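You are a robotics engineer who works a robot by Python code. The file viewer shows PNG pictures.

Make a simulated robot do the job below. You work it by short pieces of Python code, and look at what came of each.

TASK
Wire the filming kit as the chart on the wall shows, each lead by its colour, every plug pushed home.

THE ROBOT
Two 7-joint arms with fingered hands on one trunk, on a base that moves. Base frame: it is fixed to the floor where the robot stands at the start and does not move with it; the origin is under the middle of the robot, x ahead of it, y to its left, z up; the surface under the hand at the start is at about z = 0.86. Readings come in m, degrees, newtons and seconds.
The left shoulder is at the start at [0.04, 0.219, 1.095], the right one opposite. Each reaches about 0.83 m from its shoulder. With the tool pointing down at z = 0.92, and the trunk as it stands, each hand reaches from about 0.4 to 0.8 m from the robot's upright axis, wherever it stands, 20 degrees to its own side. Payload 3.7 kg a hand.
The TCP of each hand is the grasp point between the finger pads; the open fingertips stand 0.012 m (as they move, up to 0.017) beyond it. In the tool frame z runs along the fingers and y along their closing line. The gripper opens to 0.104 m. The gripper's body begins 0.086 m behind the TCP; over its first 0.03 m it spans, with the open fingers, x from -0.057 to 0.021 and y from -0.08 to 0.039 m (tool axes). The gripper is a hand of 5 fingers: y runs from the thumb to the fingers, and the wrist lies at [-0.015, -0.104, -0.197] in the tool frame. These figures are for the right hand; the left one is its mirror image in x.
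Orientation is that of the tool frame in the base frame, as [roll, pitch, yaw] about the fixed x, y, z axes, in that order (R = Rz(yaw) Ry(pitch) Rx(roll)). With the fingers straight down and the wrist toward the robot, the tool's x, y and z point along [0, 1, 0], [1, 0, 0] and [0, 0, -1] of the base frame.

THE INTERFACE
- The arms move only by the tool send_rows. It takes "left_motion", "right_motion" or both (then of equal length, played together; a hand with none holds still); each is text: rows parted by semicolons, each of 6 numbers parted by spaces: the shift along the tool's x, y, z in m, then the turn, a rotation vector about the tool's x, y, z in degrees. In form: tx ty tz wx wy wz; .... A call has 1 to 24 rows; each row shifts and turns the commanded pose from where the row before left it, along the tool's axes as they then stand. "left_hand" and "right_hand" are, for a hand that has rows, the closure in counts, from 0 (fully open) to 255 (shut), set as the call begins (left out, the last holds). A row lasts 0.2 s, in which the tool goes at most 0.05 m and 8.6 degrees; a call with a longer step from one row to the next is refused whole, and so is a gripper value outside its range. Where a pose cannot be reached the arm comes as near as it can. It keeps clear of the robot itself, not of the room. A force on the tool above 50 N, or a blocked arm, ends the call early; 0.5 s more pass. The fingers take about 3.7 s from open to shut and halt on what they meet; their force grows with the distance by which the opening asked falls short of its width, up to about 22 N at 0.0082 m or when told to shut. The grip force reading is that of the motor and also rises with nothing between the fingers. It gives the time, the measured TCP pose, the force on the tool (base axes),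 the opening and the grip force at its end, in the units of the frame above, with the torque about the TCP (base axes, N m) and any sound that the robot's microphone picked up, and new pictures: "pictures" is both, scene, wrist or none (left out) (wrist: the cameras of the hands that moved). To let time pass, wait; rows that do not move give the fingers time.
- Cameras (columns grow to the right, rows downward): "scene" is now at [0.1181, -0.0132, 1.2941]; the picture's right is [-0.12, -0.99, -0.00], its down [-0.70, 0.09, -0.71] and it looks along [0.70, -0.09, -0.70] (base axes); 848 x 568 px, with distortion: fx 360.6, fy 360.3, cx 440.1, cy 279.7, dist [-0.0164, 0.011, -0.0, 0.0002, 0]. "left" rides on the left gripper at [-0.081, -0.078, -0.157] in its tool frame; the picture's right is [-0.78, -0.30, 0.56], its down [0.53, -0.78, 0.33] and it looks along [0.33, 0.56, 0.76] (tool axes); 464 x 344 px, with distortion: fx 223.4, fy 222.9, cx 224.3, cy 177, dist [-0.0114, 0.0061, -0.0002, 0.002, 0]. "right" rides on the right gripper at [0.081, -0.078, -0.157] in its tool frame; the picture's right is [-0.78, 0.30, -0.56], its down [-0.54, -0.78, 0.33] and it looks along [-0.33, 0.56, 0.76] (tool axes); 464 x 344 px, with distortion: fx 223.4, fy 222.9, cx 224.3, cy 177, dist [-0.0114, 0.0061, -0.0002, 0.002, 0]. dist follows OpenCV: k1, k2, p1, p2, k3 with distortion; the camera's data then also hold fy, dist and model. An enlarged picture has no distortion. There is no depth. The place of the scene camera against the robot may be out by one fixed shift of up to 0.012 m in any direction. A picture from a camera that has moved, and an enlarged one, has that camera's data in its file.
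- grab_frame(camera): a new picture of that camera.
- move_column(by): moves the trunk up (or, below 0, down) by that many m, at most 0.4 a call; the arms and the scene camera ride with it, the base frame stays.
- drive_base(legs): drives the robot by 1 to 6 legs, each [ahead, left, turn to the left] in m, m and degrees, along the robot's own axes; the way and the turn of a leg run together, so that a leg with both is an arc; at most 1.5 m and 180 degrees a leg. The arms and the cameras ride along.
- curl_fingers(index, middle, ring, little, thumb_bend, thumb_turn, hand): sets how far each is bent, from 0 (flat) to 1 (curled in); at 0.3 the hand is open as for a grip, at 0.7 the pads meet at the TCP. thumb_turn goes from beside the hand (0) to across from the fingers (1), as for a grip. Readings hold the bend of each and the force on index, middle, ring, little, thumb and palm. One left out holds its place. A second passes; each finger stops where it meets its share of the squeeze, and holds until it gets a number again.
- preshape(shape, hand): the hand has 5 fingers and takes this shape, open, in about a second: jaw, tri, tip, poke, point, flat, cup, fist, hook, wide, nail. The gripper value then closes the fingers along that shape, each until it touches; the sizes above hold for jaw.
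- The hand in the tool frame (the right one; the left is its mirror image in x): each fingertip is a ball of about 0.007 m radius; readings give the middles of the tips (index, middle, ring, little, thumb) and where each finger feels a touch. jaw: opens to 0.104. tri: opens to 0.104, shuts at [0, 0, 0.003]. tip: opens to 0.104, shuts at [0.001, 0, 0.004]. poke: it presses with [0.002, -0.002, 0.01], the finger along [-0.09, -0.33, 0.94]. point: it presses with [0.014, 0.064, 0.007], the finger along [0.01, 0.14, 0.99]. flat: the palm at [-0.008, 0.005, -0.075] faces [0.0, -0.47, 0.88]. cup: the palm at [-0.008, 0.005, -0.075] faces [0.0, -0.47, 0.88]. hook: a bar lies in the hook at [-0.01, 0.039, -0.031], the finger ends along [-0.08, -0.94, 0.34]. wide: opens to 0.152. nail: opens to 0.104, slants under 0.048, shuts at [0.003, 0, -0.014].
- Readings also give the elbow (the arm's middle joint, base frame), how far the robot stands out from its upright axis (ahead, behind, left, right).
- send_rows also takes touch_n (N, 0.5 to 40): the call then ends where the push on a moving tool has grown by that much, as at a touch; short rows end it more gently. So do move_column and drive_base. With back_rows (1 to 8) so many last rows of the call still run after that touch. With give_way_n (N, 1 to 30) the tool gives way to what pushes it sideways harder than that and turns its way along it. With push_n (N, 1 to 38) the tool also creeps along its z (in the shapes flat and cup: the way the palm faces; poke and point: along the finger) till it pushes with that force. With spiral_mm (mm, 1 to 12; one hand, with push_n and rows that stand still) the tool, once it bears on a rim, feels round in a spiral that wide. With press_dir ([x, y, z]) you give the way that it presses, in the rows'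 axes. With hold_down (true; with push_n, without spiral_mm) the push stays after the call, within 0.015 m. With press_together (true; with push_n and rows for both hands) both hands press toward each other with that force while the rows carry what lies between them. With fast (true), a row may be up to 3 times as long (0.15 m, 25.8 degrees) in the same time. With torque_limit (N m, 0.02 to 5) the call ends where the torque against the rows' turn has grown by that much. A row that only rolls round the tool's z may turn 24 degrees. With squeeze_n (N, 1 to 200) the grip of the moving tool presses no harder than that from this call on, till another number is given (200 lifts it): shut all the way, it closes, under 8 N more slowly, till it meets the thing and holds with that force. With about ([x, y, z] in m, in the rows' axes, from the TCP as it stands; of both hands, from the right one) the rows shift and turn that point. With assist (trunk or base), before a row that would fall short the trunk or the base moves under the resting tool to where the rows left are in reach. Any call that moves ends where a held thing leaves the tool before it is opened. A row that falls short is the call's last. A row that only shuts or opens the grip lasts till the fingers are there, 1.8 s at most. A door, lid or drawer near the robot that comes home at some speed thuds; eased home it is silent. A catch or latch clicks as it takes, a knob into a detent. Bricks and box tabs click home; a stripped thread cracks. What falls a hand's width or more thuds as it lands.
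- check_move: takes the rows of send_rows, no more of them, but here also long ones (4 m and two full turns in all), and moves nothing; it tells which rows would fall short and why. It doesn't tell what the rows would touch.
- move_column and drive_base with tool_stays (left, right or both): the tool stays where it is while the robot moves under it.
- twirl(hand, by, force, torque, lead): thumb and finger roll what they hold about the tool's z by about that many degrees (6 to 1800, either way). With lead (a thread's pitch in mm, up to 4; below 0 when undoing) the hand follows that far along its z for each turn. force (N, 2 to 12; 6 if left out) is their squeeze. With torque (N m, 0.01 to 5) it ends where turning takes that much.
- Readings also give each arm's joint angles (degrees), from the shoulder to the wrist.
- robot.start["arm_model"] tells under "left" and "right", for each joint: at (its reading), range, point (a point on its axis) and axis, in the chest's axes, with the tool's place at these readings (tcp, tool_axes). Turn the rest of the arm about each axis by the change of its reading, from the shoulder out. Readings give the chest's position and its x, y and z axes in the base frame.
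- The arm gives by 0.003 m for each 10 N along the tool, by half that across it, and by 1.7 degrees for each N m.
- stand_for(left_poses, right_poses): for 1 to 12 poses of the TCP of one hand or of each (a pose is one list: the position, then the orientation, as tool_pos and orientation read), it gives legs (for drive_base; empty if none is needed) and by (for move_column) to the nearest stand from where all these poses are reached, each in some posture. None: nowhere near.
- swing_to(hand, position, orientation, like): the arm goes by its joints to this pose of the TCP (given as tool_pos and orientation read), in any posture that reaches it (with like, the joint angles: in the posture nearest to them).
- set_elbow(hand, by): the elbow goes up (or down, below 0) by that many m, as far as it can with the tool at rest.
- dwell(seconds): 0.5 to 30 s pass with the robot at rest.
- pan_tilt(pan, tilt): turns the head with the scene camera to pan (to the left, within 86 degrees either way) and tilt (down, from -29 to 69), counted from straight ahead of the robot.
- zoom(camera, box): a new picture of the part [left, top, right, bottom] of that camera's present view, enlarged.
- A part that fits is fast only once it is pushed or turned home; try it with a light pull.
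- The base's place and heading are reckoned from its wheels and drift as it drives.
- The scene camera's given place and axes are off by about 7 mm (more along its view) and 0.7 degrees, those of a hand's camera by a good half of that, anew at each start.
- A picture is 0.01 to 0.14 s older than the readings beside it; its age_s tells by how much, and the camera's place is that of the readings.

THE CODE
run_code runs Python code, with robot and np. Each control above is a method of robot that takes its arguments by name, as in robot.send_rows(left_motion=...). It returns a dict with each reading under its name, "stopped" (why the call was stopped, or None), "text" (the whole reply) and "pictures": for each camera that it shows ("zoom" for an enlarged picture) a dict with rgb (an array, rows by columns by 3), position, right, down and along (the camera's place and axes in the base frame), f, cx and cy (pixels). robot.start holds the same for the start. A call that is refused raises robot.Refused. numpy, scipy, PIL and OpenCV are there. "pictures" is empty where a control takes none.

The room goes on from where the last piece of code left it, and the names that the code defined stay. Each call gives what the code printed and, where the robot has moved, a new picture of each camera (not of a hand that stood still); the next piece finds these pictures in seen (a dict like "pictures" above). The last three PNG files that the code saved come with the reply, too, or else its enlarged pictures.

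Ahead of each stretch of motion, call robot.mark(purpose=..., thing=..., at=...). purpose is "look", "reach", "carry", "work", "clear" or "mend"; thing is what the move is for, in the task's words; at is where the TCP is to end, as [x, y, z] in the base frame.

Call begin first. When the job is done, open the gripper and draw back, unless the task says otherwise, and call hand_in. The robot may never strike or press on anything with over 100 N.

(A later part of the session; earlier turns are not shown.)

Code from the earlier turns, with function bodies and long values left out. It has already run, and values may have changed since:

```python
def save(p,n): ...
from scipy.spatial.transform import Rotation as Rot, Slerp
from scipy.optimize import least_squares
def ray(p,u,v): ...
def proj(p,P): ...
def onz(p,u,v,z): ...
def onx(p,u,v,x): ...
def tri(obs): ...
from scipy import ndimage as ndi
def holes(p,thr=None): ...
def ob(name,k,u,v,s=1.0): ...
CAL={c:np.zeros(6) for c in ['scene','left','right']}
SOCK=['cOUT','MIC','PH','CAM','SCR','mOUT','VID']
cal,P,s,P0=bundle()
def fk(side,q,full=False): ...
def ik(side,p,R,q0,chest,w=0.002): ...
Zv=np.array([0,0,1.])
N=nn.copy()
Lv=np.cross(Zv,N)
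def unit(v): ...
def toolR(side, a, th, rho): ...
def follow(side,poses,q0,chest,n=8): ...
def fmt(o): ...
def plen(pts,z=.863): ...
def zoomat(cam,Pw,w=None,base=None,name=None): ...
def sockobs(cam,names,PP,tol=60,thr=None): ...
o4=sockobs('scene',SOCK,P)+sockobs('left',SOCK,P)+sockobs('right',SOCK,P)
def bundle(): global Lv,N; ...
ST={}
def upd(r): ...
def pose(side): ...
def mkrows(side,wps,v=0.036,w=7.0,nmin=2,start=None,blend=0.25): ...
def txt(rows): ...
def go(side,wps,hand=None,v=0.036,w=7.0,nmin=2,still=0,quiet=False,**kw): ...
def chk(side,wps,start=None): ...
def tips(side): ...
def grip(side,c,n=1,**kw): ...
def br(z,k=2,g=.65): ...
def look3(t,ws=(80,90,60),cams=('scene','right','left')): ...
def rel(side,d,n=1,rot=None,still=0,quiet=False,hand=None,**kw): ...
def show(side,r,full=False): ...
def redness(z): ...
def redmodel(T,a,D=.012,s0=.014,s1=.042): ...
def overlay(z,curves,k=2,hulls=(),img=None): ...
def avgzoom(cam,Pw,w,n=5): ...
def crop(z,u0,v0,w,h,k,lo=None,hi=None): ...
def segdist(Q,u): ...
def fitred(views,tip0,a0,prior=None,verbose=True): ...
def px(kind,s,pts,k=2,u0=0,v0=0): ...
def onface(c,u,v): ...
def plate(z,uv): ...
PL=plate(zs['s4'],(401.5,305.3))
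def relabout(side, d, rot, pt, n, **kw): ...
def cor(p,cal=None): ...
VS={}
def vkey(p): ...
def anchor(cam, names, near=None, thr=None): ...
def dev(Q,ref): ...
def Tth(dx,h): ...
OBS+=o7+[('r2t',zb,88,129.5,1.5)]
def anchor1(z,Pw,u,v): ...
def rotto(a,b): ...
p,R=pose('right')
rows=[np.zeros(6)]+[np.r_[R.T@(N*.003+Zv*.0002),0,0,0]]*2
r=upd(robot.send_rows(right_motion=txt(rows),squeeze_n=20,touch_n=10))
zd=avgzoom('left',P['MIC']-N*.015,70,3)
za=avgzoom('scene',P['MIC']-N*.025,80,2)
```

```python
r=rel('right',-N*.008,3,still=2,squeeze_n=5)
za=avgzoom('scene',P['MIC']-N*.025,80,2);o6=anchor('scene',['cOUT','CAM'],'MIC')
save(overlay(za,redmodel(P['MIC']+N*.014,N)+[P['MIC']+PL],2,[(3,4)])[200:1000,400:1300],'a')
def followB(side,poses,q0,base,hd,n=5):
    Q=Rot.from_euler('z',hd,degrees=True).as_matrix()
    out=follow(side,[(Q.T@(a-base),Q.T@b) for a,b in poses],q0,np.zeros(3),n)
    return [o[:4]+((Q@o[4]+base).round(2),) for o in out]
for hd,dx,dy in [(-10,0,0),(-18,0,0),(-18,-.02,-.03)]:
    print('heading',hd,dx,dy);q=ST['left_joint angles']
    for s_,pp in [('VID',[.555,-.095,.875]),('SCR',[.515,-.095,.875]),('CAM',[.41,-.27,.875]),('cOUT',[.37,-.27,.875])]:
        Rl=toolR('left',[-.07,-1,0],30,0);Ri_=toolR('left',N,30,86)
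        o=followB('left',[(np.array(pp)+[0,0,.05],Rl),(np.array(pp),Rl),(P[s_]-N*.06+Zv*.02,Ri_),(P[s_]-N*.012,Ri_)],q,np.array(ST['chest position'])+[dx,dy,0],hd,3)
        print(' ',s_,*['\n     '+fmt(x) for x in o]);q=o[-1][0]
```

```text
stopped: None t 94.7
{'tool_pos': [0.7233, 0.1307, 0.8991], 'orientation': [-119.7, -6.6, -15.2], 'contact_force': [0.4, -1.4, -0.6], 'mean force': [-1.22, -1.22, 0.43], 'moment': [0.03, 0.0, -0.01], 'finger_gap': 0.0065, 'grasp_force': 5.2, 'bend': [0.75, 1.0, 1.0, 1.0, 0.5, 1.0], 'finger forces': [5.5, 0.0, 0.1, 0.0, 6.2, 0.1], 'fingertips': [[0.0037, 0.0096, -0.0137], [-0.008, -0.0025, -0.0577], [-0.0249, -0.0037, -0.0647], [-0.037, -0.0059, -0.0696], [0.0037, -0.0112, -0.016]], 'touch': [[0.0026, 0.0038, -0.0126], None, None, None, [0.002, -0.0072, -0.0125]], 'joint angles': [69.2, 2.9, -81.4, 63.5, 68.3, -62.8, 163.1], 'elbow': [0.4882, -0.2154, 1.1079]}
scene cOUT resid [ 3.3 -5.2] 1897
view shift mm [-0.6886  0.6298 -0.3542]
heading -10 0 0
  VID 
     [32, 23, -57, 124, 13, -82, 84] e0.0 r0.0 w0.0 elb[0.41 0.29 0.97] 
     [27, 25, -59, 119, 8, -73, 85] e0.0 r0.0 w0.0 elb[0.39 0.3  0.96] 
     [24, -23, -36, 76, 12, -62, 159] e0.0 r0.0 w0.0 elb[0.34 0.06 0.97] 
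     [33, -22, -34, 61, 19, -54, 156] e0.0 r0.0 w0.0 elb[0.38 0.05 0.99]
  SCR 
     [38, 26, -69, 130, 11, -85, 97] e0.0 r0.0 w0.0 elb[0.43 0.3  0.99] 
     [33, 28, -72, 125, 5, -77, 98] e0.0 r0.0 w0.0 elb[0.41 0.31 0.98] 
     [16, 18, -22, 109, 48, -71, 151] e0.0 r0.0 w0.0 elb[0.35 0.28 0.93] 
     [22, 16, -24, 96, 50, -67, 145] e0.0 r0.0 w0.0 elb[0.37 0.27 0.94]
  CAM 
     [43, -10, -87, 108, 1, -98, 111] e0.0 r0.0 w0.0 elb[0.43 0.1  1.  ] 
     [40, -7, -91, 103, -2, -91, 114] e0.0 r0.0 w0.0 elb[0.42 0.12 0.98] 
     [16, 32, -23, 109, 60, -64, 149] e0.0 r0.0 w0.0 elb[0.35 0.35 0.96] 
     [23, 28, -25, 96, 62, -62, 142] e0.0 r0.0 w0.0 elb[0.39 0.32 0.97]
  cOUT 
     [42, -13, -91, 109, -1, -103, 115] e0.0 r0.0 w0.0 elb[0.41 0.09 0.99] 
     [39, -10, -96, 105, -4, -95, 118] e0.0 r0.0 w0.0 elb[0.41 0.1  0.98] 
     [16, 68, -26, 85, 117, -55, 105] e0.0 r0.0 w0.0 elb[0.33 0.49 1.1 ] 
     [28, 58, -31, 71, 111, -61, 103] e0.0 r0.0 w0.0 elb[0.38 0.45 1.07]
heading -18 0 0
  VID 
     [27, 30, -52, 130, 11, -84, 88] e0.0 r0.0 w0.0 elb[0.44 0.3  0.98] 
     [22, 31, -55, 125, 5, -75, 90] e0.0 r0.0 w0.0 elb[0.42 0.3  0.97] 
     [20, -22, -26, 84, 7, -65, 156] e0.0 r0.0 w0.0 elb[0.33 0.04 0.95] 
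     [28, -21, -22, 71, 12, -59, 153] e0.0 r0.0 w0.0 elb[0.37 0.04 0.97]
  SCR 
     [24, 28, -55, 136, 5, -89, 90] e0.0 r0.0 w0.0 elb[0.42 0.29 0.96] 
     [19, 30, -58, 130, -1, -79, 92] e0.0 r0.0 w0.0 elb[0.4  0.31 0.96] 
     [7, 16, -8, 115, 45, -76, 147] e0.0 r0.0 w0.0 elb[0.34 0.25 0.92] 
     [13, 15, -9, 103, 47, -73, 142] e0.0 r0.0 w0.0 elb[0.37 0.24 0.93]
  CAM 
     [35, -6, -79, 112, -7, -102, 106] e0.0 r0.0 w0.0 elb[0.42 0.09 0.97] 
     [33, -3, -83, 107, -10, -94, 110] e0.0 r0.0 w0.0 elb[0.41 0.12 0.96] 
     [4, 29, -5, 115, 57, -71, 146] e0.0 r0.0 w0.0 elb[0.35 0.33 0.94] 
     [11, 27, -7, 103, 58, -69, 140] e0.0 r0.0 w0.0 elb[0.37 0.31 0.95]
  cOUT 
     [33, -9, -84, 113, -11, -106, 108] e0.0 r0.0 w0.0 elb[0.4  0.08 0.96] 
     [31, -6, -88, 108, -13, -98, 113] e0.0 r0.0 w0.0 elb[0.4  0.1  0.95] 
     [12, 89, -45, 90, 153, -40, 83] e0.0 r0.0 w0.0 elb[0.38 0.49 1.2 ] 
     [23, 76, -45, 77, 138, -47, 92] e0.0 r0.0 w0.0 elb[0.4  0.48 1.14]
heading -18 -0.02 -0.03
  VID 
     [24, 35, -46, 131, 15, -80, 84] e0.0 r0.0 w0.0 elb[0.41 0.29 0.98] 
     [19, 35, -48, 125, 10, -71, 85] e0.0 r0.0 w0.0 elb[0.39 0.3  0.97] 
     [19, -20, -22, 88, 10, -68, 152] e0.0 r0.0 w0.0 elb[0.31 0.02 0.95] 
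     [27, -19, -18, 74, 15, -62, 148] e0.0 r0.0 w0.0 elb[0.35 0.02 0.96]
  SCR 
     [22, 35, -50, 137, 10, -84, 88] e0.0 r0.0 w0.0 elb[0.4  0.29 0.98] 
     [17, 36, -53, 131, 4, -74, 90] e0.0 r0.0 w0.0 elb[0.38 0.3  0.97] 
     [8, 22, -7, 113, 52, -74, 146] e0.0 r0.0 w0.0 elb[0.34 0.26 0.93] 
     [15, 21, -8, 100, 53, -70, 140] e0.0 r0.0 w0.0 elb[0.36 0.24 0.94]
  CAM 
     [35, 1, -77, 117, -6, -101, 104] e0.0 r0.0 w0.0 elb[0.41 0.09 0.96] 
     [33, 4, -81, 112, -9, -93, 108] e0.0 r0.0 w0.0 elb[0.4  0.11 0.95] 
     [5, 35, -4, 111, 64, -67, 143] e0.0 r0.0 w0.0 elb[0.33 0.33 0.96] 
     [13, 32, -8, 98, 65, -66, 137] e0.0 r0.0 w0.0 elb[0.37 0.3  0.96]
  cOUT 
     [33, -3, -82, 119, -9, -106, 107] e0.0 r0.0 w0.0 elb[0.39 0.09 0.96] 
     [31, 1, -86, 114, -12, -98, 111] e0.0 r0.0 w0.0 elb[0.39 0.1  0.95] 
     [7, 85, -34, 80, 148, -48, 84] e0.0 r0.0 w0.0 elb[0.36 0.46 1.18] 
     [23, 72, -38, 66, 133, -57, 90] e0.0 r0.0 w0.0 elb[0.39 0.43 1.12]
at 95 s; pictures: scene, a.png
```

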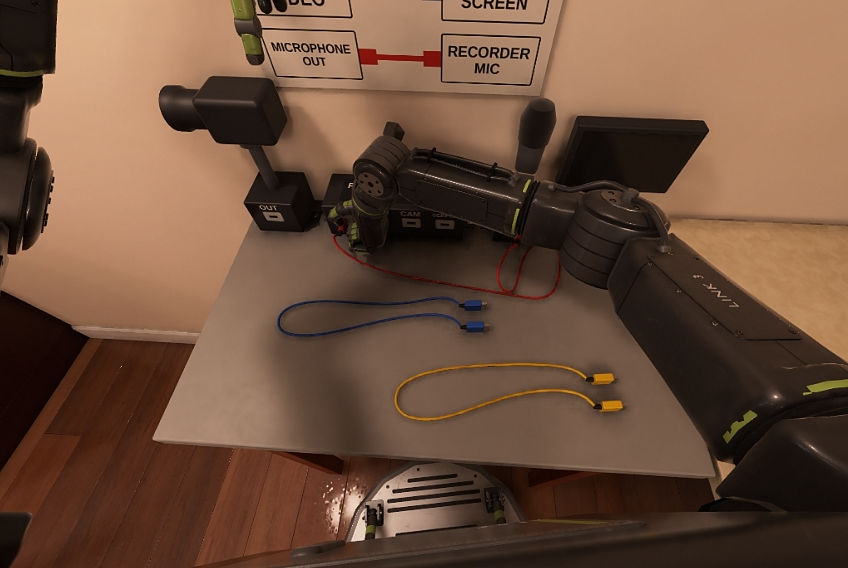

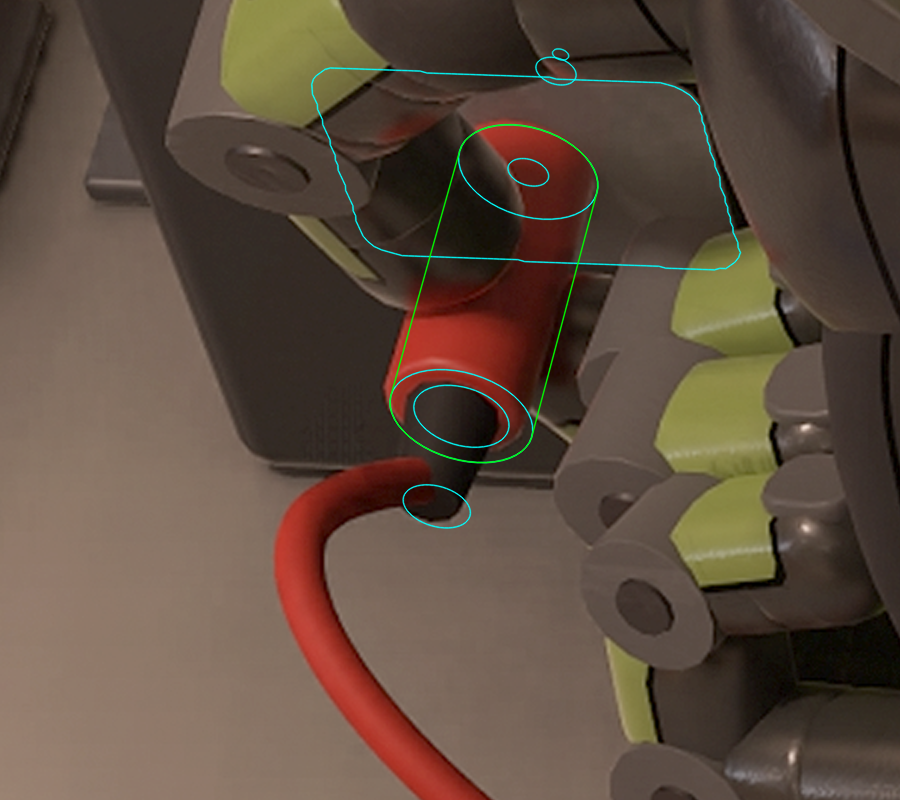

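```python
r=rel('right',-N*.0015,1,still=2)
p,R=pose('right')
Rp=toolR('right',[0,1,0],10,0);Pp=np.array([.54,-.40,1.17])
robot.mark(purpose='clear',thing='red plug in recorder MIC',at=Pp.tolist())
r=grip('right',195)
wps=[(p-R[:,2]*.025,R),(p-R[:,2]*.05-N*.05+Zv*.03,R),(np.array([.57,-.1,1.04]),toolR('right',[.7,.7,0],8,30)),(Pp,Rp)]
chk('right',wps)
r=go('right',wps[:1],v=.015,quiet=True)
r=go('right',wps[1:],v=.04,w=7)
print(ST['stands out'])
za=avgzoom('scene',P['MIC']-N*.025,80,1);save(br(za,1),'a')
za=avgzoom('scene',P['mOUT']-N*.025,80,1);save(br(za,1),'b')
```

```text
stopped: None t 95.4
{'tool_pos': [0.723, 0.1305, 0.8985], 'orientation': [-119.7, -6.6, -15.2], 'contact_force': [2.2, -2.0, 0.7], 'mean force': [1.63, -1.94, 0.81], 'moment': [-0.01, 0.0, 0.0], 'finger_gap': 0.0059, 'grasp_force': 4.4, 'bend': [0.75, 1.0, 1.0, 1.0, 0.5, 1.0], 'finger forces': [5.3, 0.0, 0.0, 0.0, 5.5, 0.2], 'fingertips': [[0.0045, 0.0092, -0.0129], [-0.008, -0.0025, -0.0577], [-0.0245, -0.0039, -0.0637], [-0.0372, -0.0065, -0.0697], [0.004, -0.0128, -0.0148]], 'touch': [[0.0042, 0.0036, -0.012], None, None, None, [0.0025, -0.007, -0.0131]], 'joint angles': [69.2, 3.1, -81.4, 64.0, 68.2, -62.9, 163.5], 'elbow': [0.4891, -0.2185, 1.1069]}
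stopped: None t 96.7
{'tool_pos': [0.7215, 0.1314, 0.8979], 'orientation': [-119.7, -6.6, -15.2], 'contact_force': [-0.3, 0.2, -0.5], 'mean force': [0.74, -0.6, 0.16], 'moment': [0.02, 0.0, -0.03], 'finger_gap': 0.0249, 'grasp_force': 0.1, 'bend': [0.71, 0.93, 0.96, 0.97, 0.5, 1.0], 'finger forces': [0.1, 0.0, 0.1, 0.0, 0.0, 0.1], 'fingertips': [[0.0021, 0.0199, -0.0141], [-0.0091, -0.0036, -0.0473], [-0.0252, -0.0073, -0.0562], [-0.0365, -0.008, -0.0628], [0.0017, -0.0195, -0.0148]], 'joint angles': [69.2, 3.0, -81.5, 64.0, 68.1, -62.9, 163.5], 'elbow': [0.4891, -0.2191, 1.1083]}
every row is in reach
right fingertips at the last pose, as now bent (base frame): [[0.562, -0.402, 1.182], [0.538, -0.419, 1.214], [0.535, -0.436, 1.219], [0.534, -0.448, 1.223], [0.522, -0.403, 1.183]]
stopped: None t 103.2
{'tool_pos': [0.5425, -0.4012, 1.166], 'orientation': [-180.0, -10.4, 90.2], 'contact_force': [0.6, 0.4, -1.2], 'moment': [-0.01, 0.01, -0.03], 'finger_gap': 0.0247, 'grasp_force': 0.1, 'bend': [0.71, 0.93, 0.95, 0.96, 0.5, 1.0], 'finger forces': [0.1, 0.0, 0.0, 0.0, 0.0, 0.1], 'fingertips': [[0.0021, 0.0199, -0.0141], [-0.0091, -0.0036, -0.0473], [-0.0252, -0.0073, -0.0562], [-0.0365, -0.008, -0.0628], [0.0017, -0.0195, -0.0148]], 'joint angles': [96.1, 93.2, -66.8, 114.5, 96.1, -78.8, 26.4], 'elbow': [0.192, -0.5357, 1.224]}
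[0.623, 0.304, 0.394, 0.601]
at 103 s; pictures: scene, right, a.png, b.png
```

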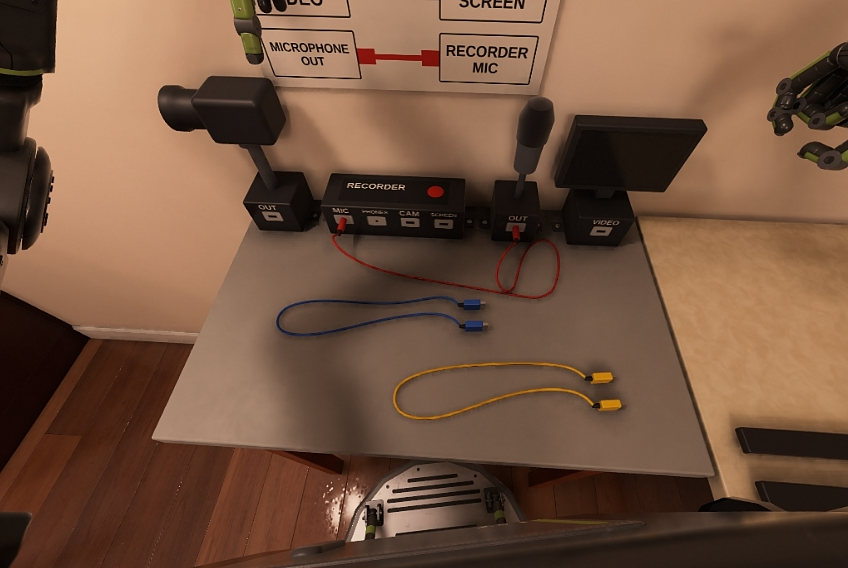

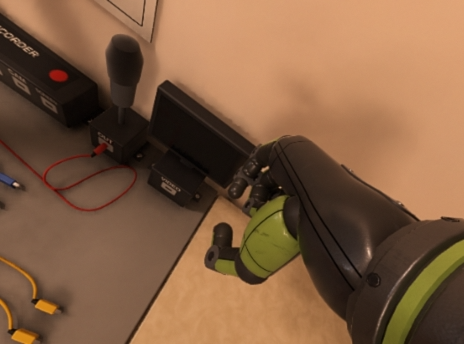

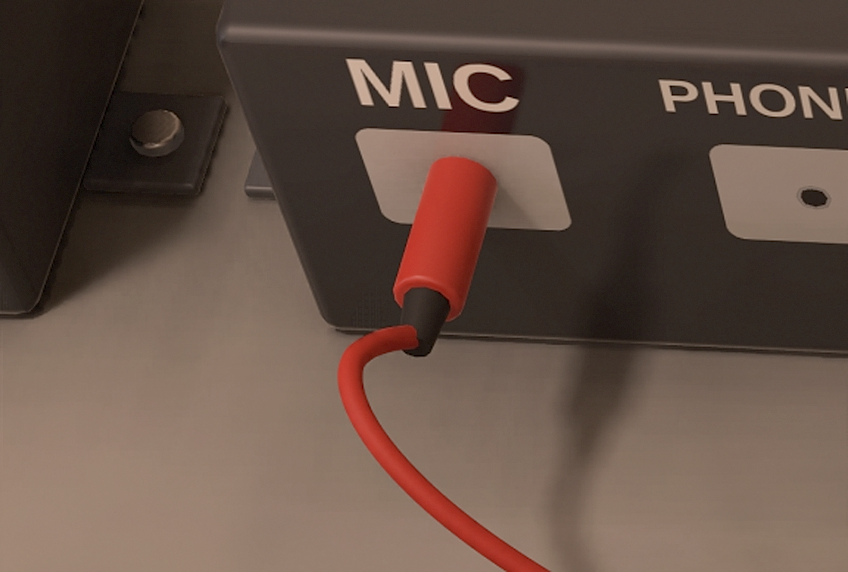

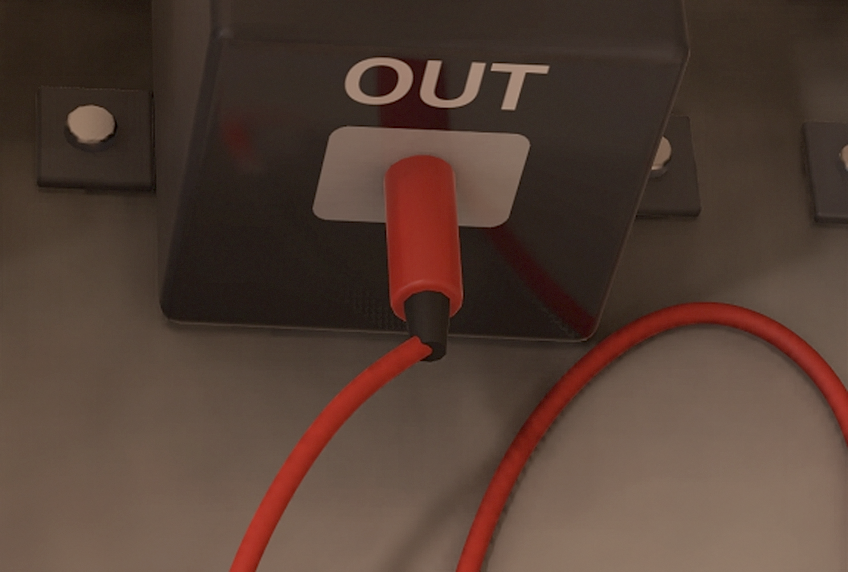

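```python
o6=anchor('scene',['cOUT','PH','CAM','SCR','VID']);o7=anchor('right',['CAM','SCR','VID'],thr=50);OBS+=o6+o7
cs_=dict(seen['scene']);cs_['cam']='scene';cr_=dict(seen['right']);cr_['cam']='right'
def cablepts(pic,col):
    g=pic['rgb'].astype(float)+4;s=g/g.sum(2,keepdims=True)
    m=dict(red=(s[...,0]>.58)&(s[...,1]<.24),blue=s[...,2]>.42,yel=(s[...,2]<.15)&(s[...,1]>.3))[col]
    return m
mr=cablepts(cr_,'red');dt=ndi.distance_transform_edt(~mr)
for u,v in [(559,270),(555,250),(545,241),(556,290),(530,297),(498,270),(520,270),(420,280),(390,272),(350,257),(450,286)]:
    zz=np.arange(.86,.93,.001);Q=np.array([onz(cor(cs_),u,v,z) for z in zz]);uv=proj(cor(cr_),Q)
    e=ndi.map_coordinates(dt,[uv[:,1],uv[:,0]],order=1,cval=99);good=zz[e<.4]
    print((u,v),dev(Q[2],'VID'),dev(Q[2],'CAM')[1],((good-.8605)*1000).round())
def chkB(side,wps,hd,dxy=(0,0)):
    b=np.r_[ST['robot x, y, heading'][:2],0];Q=Rot.from_euler('z',hd,degrees=True).as_matrix()
    p,R=pose(side);rows=[]
    for a,Rb in wps:
        a=b+Q.T@(a-b-np.r_[dxy,0]);Rb=Q.T@Rb
        rows.append(np.r_[R.T@(a-p),np.degrees(Rot.from_matrix(R.T@Rb).as_rotvec())]);p,R=a,Rb
    return robot.check_move(**{side+'_motion':txt(rows)})['text'].split('\n')[0][:230]
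for hd,dxy in [(0,(0,0)),(-10,(0,0)),(-16,(0,0)),(-12,(-.02,-.03))]:
    print(hd,dxy)
    for s_,pp in [('VID',[.555,-.095,.875]),('SCR',[.515,-.095,.875]),('CAM',[.41,-.27,.875]),('cOUT',[.37,-.27,.875])]:
        Rl=toolR('left',[-.07,-1,0],30,0);Ri_=toolR('left',N,30,85);pp=np.array(pp)
        print('  ',s_,chkB('left',[(pp+[0,0,.05],Rl),(pp,Rl),(pp+[0,0,.04],Rl),(P[s_]-N*.06+Zv*.02,Ri_),(P[s_]-N*.01,Ri_)],hd,dxy))
```

```text
scene cOUT resid [ 2.8 -4.9] 1896
scene PH resid [ 2.7 -4.7] 402
scene CAM resid [ 2.3 -4.6] 2124
scene SCR resid [ 2.8 -3.9] 2253
scene VID resid [ 0.4 -4.6] 2109
view shift mm [-0.9437  0.4468 -0.088 ]
right CAM resid [2.3 0.2] 321
right SCR resid [2.7 0.2] 372
right VID resid [ 2.7 -1.2] 278
view shift mm [-0.5368  0.604  -0.0734]
(559, 270) [-59.3  70.8 -43.9] -276.5 []
(555, 250) [-13.   72.7 -43.9] -274.6 []
(545, 241) [  8.   89.5 -43.9] -257.8 []
(556, 290) [-102.9   81.3  -43.9] -265.9 []
(530, 297) [-120.1  128.3  -43.9] -219.0 [0. 1. 2. 3.]
(498, 270) [-66.  182.2 -43.9] -165.0 [39. 40. 41. 42.]
(520, 270) [-63.6 142.1 -43.9] -205.2 []
(420, 280) [-96.3 322.3 -43.9] -24.9 []
(390, 272) [-82.2 378.3 -43.9] 31.0 []
(350, 257) [-52.9 457.6 -43.9] 110.3 []
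(450, 286) [-105.8  268.1  -43.9] -79.1 []
0 (0, 0)
   VID left hand would fall short: row 4, 5 (row 4: the arm would meet the robot's body; short by 0.015 m and 7.0 degrees; another posture of the arm reaches the last pose; with assist the robot looks for a place from which the rows are 
   SCR every row is in reach
   CAM every row is in reach
   cOUT left hand would fall short: row 1, 2, 3 (row 1: the arm would meet the robot's body; short by 0.035 m and 2.0 degrees; another posture of the arm reaches the last pose; with assist the robot looks for a place from which the rows a
-10 (0, 0)
   VID left hand would fall short: row 4 (row 4: the arm would meet the robot's body; short by 0.005 m and 2.0 degrees; another posture of the arm reaches the last pose; with assist the robot looks for a place from which the rows are in 
   SCR every row is in reach
   CAM every row is in reach
   cOUT every row is in reach
-16 (0, 0)
   VID every row is in reach
   SCR every row is in reach
   CAM every row is in reach
   cOUT every row is in reach
-12 (-0.02, -0.03)
   VID every row is in reach
   SCR every row is in reach
   CAM every row is in reach
   cOUT every row is in reach
at 103 s; pictures: scene, 473_zoom.png, 474_zoom.png, 475_zoom.png
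```

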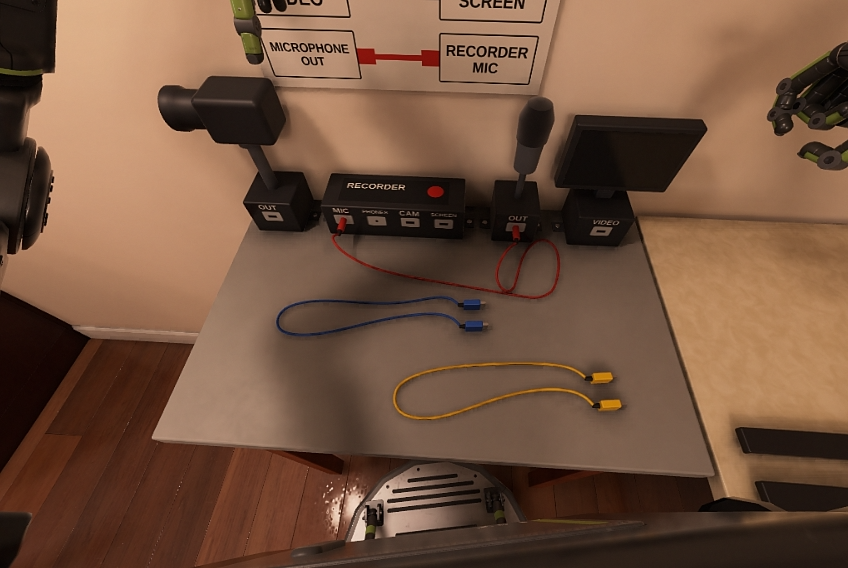

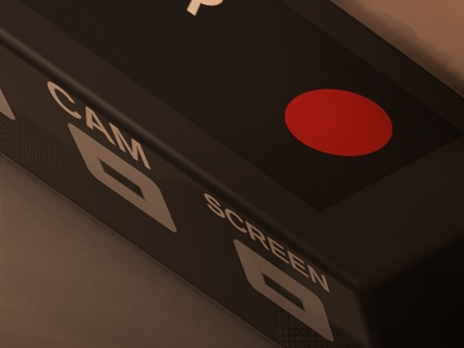

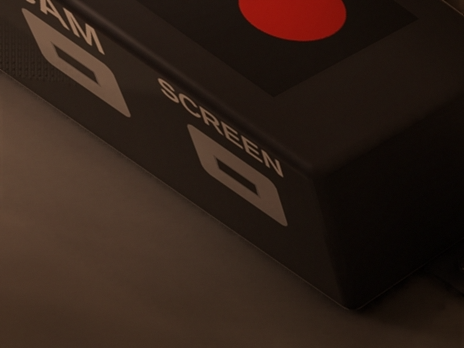

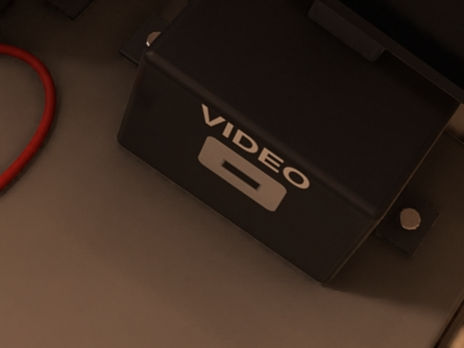

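```python
OBS=[o for o in OBS if not(o[0] in('SCR','CAM') and o[1].get('stand')==1 and o[1]['cam']=='scene' and o not in o4+o6)] if False else OBS
for o in OBS: o[1].setdefault('stand',1)
ab=unit([-.067,-1,0]);THL=30
Rl=toolR('left',ab,THL,-6)
LP=np.array([-.0007,-.001,.004])
gb=P['b1b']+ab*.0225+Zv*.0018
robot.mark(purpose='reach',thing='blue lead, first plug',at=(gb-Rl@LP).tolist())
r=upd(robot.preshape(shape='tip',hand='left'))
r=go('left',[(np.array([.60,.02,1.10]),toolR('left',ab,15,0)),(gb-Rl@LP+Zv*.08,Rl)],hand=195)
r=upd(robot.drive_base(legs=[[-.008,-.02,-15]],tool_stays='both'));print(r['text'])
STAND=2
```

```text
stopped: None t 107.9
{'tool_pos': [0.5551, -0.0931, 0.956], 'orientation': [173.2, 29.9, 82.9], 'contact_force': [-0.5, -0.4, 0.6], 'moment': [0.01, 0.03, 0.0], 'finger_gap': 0.0238, 'grasp_force': 0.0, 'bend': [0.6, 0.93, 0.95, 0.96, 0.61, 1.0], 'finger forces': [0.0, 0.0, 0.1, 0.1, 0.1, 0.0], 'fingertips': [[0.0, 0.0196, 0.0049], [0.0086, -0.0042, -0.047], [0.0247, -0.0067, -0.055], [0.0372, -0.008, -0.0621], [0.0004, -0.0203, 0.0024]], 'joint angles': [51.0, 21.0, -75.4, 121.9, 15.5, -76.9, 95.0], 'elbow': [0.4296, 0.3112, 1.0348]}
time: 110.9
left_tool_pos: [0.5553, -0.0876, 0.9563]
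left_orientation: [173.3, 29.7, 83.2]
left_contact_force: [-0.6, 0.1, -1.6]
left_moment: [-0.02, -0.01, 0.02]
left_finger_gap: 0.0238
left_grasp_force: 0.1
left_shape: tip
left_bend: [0.6, 0.93, 0.95, 0.96, 0.61, 1.0]
left_finger forces: [0.0, 0.0, 0.0, 0.0, 0.0, 0.0]
left_fingertips: [[0.0, 0.0196, 0.0049], [0.0086, -0.0042, -0.047], [0.0247, -0.0067, -0.055], [0.0372, -0.008, -0.0621], [0.0004, -0.0203, 0.0024]]
left_joint angles: [46.6, 40.1, -70.1, 133.8, 13.6, -79.9, 102.3]
left_elbow: [0.4659, 0.3193, 1.0477]
right_tool_pos: [0.5442, -0.3981, 1.1666]
right_orientation: [179.9, -10.2, 90.8]
right_contact_force: [0.1, -0.3, -0.5]
right_moment: [-0.01, -0.01, 0.01]
right_finger_gap: 0.0247
right_grasp_force: 0.1
right_shape: nail
right_bend: [0.71, 0.93, 0.95, 0.96, 0.5, 1.0]
right_finger forces: [0.1, 0.0, 0.0, 0.0, 0.0, 0.0]
right_fingertips: [[0.0021, 0.0199, -0.0141], [-0.0091, -0.0036, -0.0473], [-0.0252, -0.0073, -0.0562], [-0.0365, -0.008, -0.0628], [0.0017, -0.0195, -0.0148]]
right_joint angles: [96.7, 66.4, -71.4, 105.7, 91.4, -75.4, 29.0]
right_elbow: [0.1912, -0.5499, 1.244]
trunk travel left (down, up): [-0.456, 0.016]
robot x, y, heading: [0.1375, -0.0179, -14.7]
stands out: [0.548, 0.302, 0.479, 0.574]
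chest position: [0.1424, -0.021, 1.2185]
chest axes: [[0.9674, -0.2533, -0.0021], [0.2533, 0.9674, 0.0009], [0.0018, -0.0014, 1.0]]
head pan, tilt: [-5.0, 56.1]
at 111 s; pictures: scene, right, left
```

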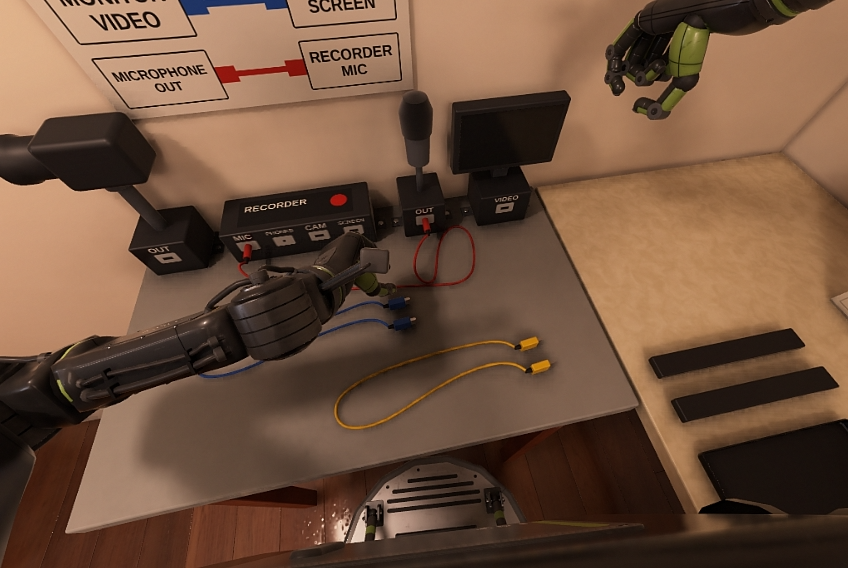

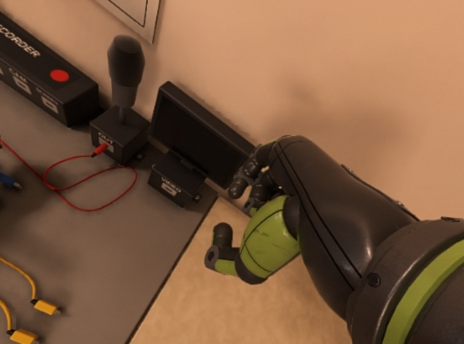

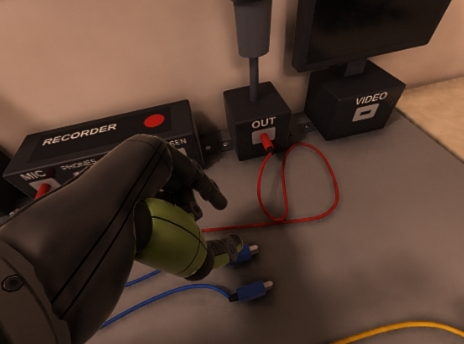

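```python
o8=sockobs('scene',['cOUT','PH','CAM','VID'],P)+sockobs('right',['CAM','SCR','VID'],P,thr=50)+sockobs('left',['VID'],P,thr=50)
zA=avgzoom('scene',(P['b1b']+P['b2b'])/2+[0,-.02,0],80,2);zB=avgzoom('scene',(P['y1b']+P['y2b'])/2+[0,-.02,0],80,2)
zC=avgzoom('left',P['b2b']+[0.012,-.025,0],90,3);zD=avgzoom('left',P['mOUT'],76,3);zE=avgzoom('left',P['MIC'],76,3);zF=avgzoom('right',(P['y1b']+P['y2b'])/2+[0,-.02,0],76,3)
save(np.vstack([br(zA,1),br(zB,1)]),'a');save(np.vstack([br(zC),br(zF)]),'b');save(np.vstack([br(zD),br(zE)]),'c')
```

```text
scene cOUT resid [-19.6  11. ] 2444
scene PH resid [-16.1   5.1] 442
scene CAM resid [-16.1   3.4] 2235
scene VID resid [-17.3  -5.8] 1863
right CAM resid [-14.9  -7. ] 326
right SCR resid [-12.2  -6.9] 313
right VID resid [ -5.8 -10. ] 281
left VID resid [-15.8  -0.9] 983
at 111 s; pictures: a.png, b.png, c.png
```

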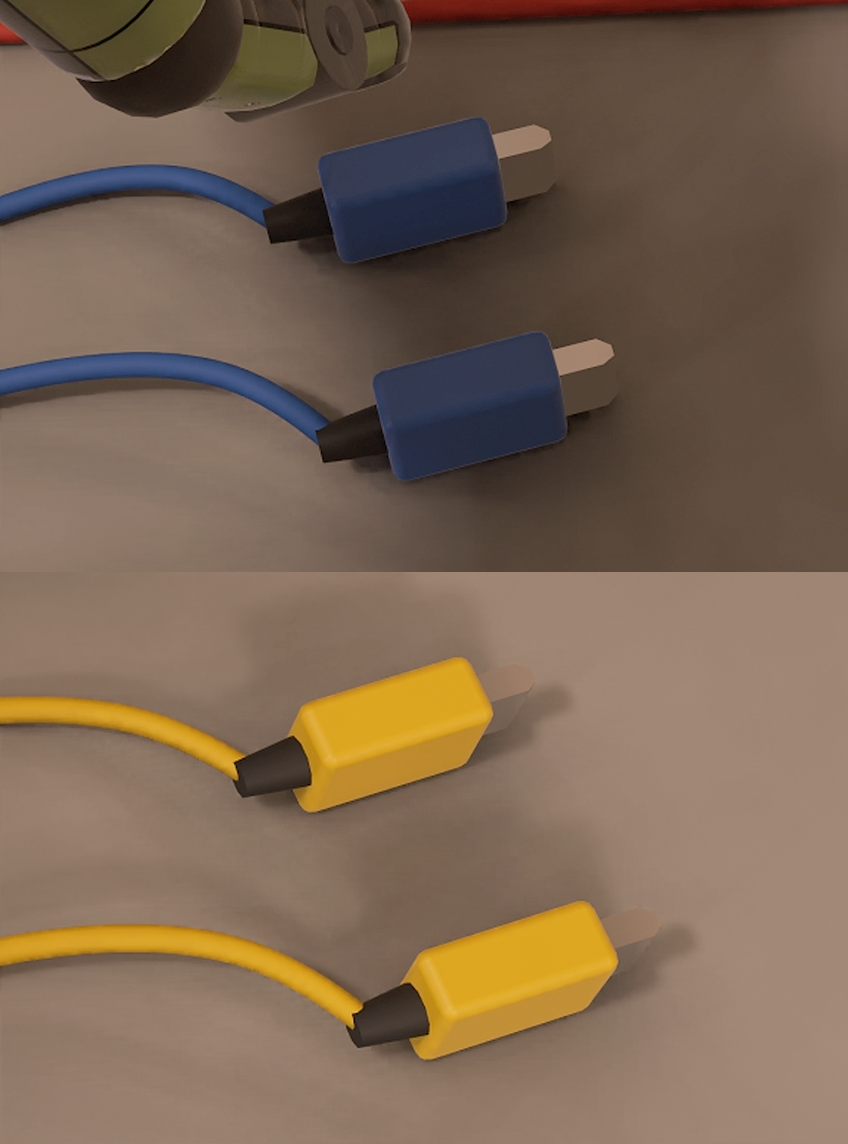

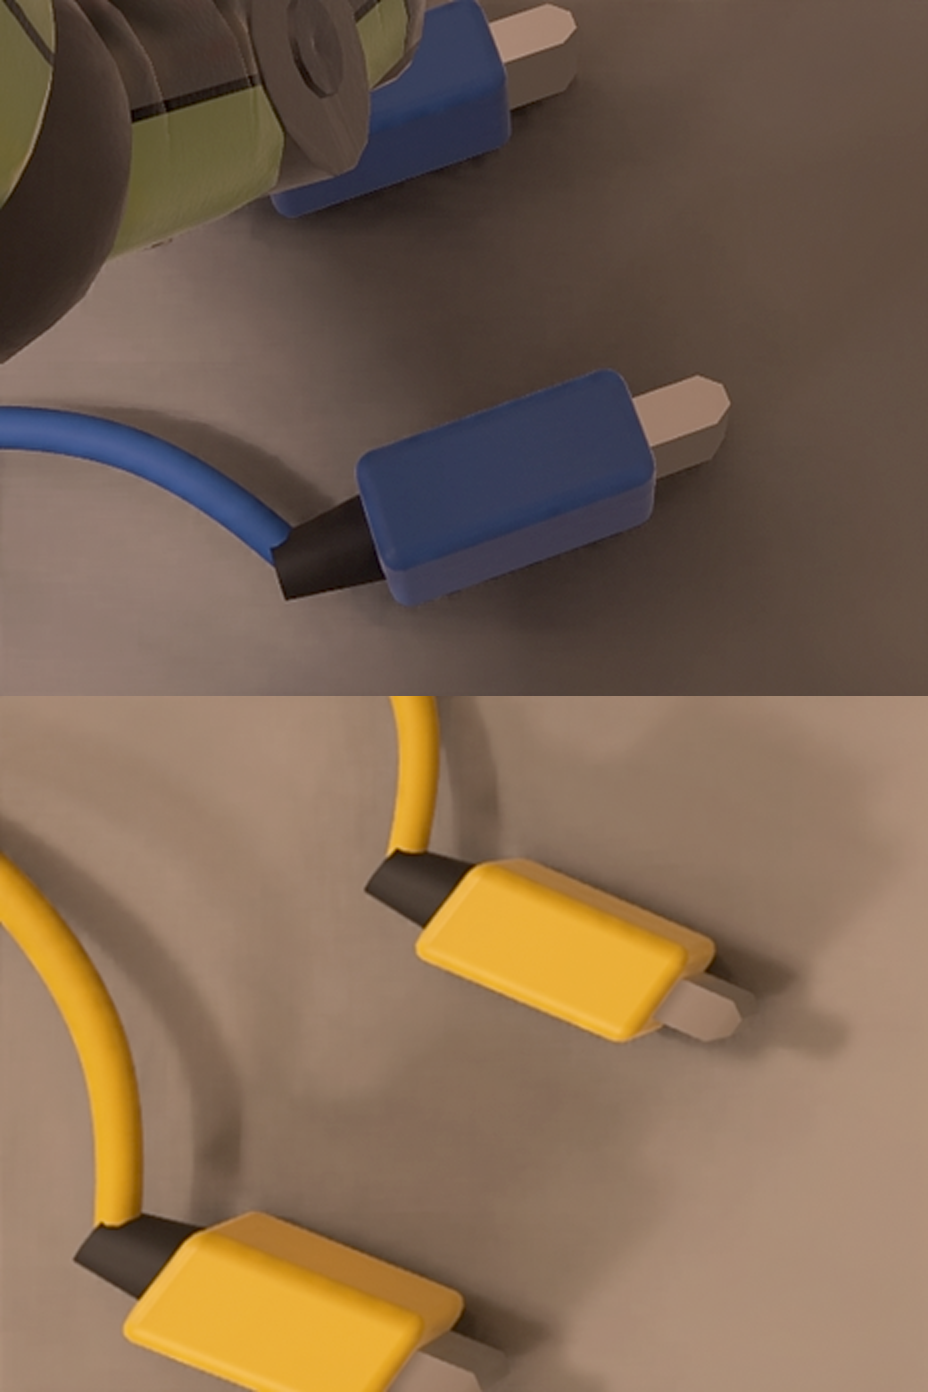

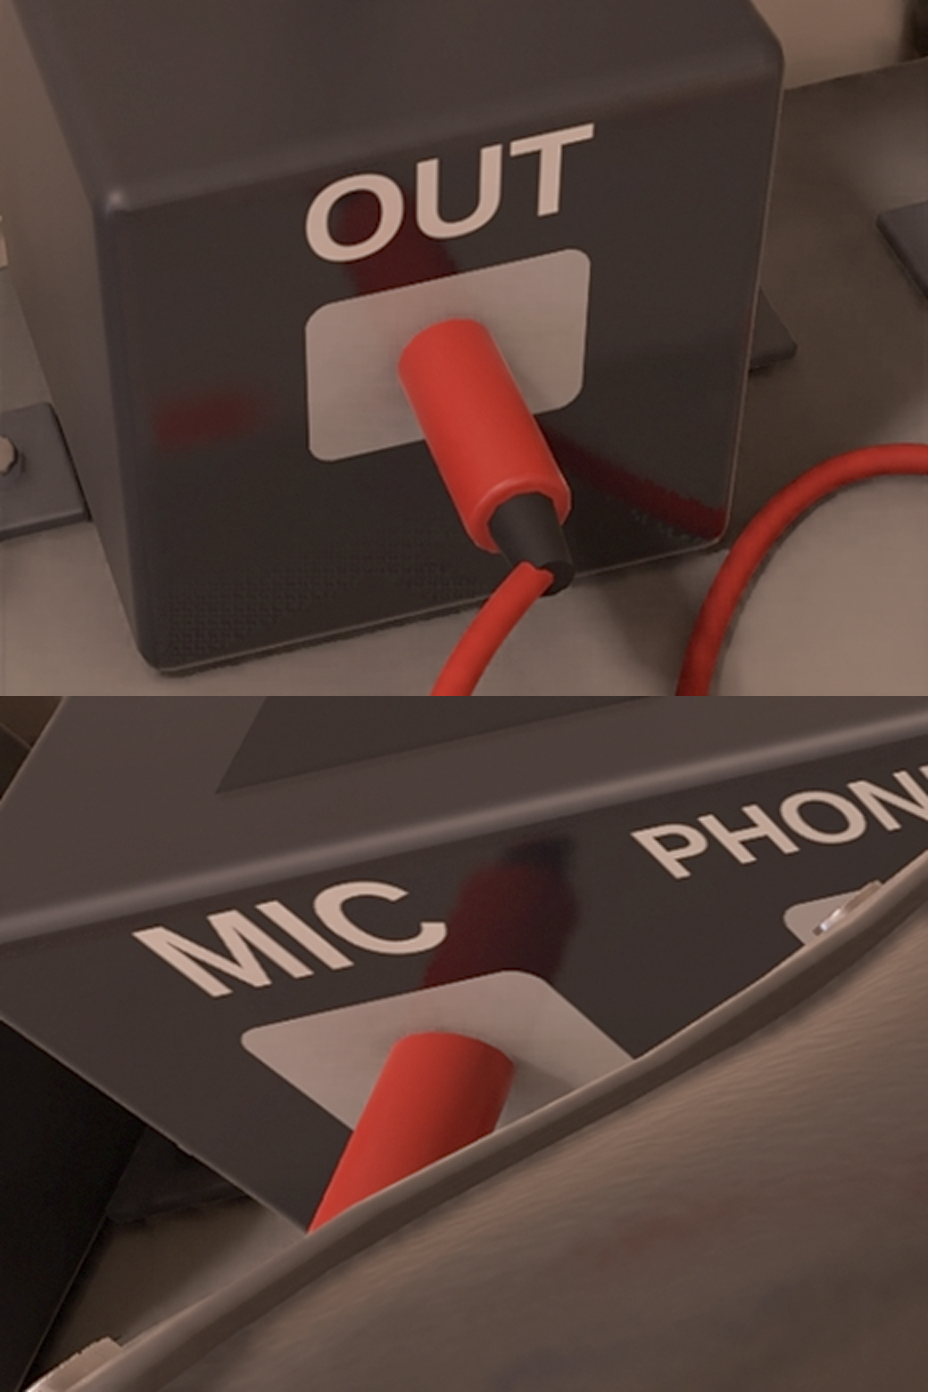

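```python
for o in o8:o[1]['stand']=2
OBS+=o8
for n,z,u,v,k in [('b1b',zA,267,226,1),('b2b',zA,320,446,1),('y1b',zB,242,207,1),('y2b',zB,358,457,1),('b2b',zC,280,574,2),('y1b',zF,381,174,2),('y2b',zF,95,540,2),
   ('b1t',zA,549,135,1),('b2t',zA,613,351,1),('b1t',zC,573,19,2),('b2t',zC,726,393,2),('mOUT',zD,449,355.5,2),('MIC',zE,452,364,2)]:
    OBS.append((n,z,(u+.5)/k-.5,(v+.5)/k-.5,1.5))
FS=dict(scene=1.,left=1.,right=1.)
def bundle():
    names=sorted({o[0] for o in OBS});ni={n:i for i,n in enumerate(names)}
    views=sorted({vkey(o[1]) for o in OBS});vi={v:i for i,v in enumerate(views)}
    ci=dict(scene=0,left=1,right=2)
    I=np.array([[ni[o[0]],vi[vkey(o[1])],ci[o[1]['cam']],o[1].get('stand',STAND)] for o in OBS])
    M=np.array([np.c_[o[1]['right'],o[1]['down'],o[1]['along']] for o in OBS]);C=np.array([o[1]['position'] for o in OBS])
    U=np.array([[(o[2]-o[1]['cx'])/o[1]['f'],(o[3]-o[1]['cy'])/o[1]['f']] for o in OBS]);Wt=np.array([o[1]['f']/o[4] for o in OBS])
    nP,nV=len(names),len(views)
    def un(x):
        return x[:18].reshape(3,6),x[18:21],x[21:24],x[24:24+3*nP].reshape(-1,3),x[24+3*nP:24+3*nP+6*nV].reshape(-1,6),np.vstack([x[24+3*nP+6*nV:].reshape(-1,3),np.zeros(3)])
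    def f(x):
        c,sh,fs,PP,V,St=un(x)
        Q=PP[I[:,0]].copy();s=St[I[:,3]]
        Q=np.c_[Q[:,0]+s[:,0]-s[:,2]*Q[:,1],Q[:,1]+s[:,1]+s[:,2]*Q[:,0],Q[:,2]]
        cc=c[I[:,2]]+V[I[:,1]]
        D=np.einsum('nij,ni->nj',M,Q-C-sh*(I[:,2:3]==0))-cc[:,:3]
        D=Rot.from_rotvec(-cc[:,3:]).apply(D)
        r=[((D[:,:2]/D[:,2:]*(1+fs[I[:,2]])[:,None]-U)*Wt[:,None]).ravel(),c[0,:3]/.005,c[0,3:]/np.radians(.45),sh/.005,(c[1:,:3]/[.0025,.0025,.005]).ravel(),c[1:,3:].ravel()/np.radians(.3),fs/.005,
           V[:,:3].ravel()/.0007,V[:,3:].ravel()/np.radians(.06),St[:,:2].ravel()/.01,St[:,2]/.02]
        Sx=PP[[ni[n] for n in SOCK]];d=Sx[-1]-Sx[0];n_=unit([-d[1],d[0],0])
        r+=[(Sx[:,2]-Sx[:,2].mean())/.0002,(Sx-Sx.mean(0))@n_/.0002]
        Z=PP[[ni[n] for n in ['b1b','b2b','y1b','y2b']],2];r+=[(Z-Z.mean())/.0003,[(Z.mean()-.8703)/.001]]
        return np.concatenate(r)
    x0=np.r_[CAL['scene'],CAL['left'],CAL['right'],CAL['shift'],np.zeros(3),np.concatenate([P[n] if n in P else tri([(cor(o[1]),o[2],o[3]) for o in OBS if o[0]==n])[0] for n in names]),np.zeros(6*nV+3*STAND)]
    s=least_squares(f,x0,x_scale=.001,loss='soft_l1',f_scale=2.5,max_nfev=60)
    c,sh,fs,PP,V,St=un(s.x)
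    CAL.update(scene=c[0],left=c[1],right=c[2],shift=sh);P.update({n:PP[i] for n,i in ni.items()});FS.update({k:1+fs[i] for k,i in ci.items()})
    print('cost',round(s.cost,1),len(OBS),'stands',St.round(4).tolist(),FS)
    for k in CAL: print(k,(CAL[k][:3]*1000).round(1),np.degrees(CAL[k][3:]).round(2))
    global N,Lv
    d=P['VID']-P['cOUT'];N=unit([-d[1],d[0],0]);Lv=np.cross(Zv,N);print('N',np.degrees(np.arctan2(N[1],N[0])));VS.clear()
def cor(p,cal=None):
    c=CAL[p['cam']];M=np.c_[p['right'],p['down'],p['along']]
    q={k:v for k,v in p.items()}
    q['position']=p['position']+M@c[:3]+(CAL['shift'] if p['cam']=='scene' else 0)+VS.get(vkey(p),0)
    q['right'],q['down'],q['along']=(M@Rot.from_rotvec(c[3:]).as_matrix()).T
    for k in ('f','fy'):
        if k in q: q[k]=q[k]*FS[p['cam']]
    return q
P['b1t']=P['b1b']+ab*.048+Zv*.006;P['b2t']=P['b2b']+ab*.048+Zv*.006
bundle()
for n in P: print(n,P[n])
```

```text
cost 35.1 138 stands [[0.0004, 0.0028, -0.0062], [0.0003, 0.0015, -0.0069], [0.0, 0.0, 0.0]] {'scene': np.float64(1.000698973438097), 'left': np.float64(0.9989705457403679), 'right': np.float64(0.9978029329927849)}
scene [-0.2 -7.1  1.6] [-0.51  0.48  0.29]
left [1.2 0.  3. ] [ 0.07  0.06 -0.3 ]
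right [-0.3 -0.1 -7.9] [-0.21 -0.   -0.03]
shift [-0.5  0.3  2.7] []
N -8.647712300169529
CAM [0.7177 0.0007 0.9055]
MIC [0.7364 0.1232 0.9055]
PH [0.727  0.0619 0.9055]
SCR [ 0.7083 -0.0605  0.9056]
VID [ 0.6654 -0.344   0.9055]
b1b [ 0.5562 -0.0698  0.8702]
b2b [ 0.5159 -0.0673  0.8703]
cOUT [0.7567 0.2565 0.9055]
mOUT [ 0.6886 -0.1909  0.9055]
r1b [0.6352 0.0642 0.8668]
r1t [0.6343 0.1161 0.8666]
r2b [0.5956 0.0633 0.8666]
r2t [0.5941 0.115  0.8668]
y1b [ 0.4126 -0.2457  0.8702]
y2b [ 0.3725 -0.2441  0.8701]
b1t [ 0.5527 -0.1164  0.8773]
b2t [ 0.5133 -0.1142  0.8756]
at 111 s; pictures: none, as the robot has not moved
```

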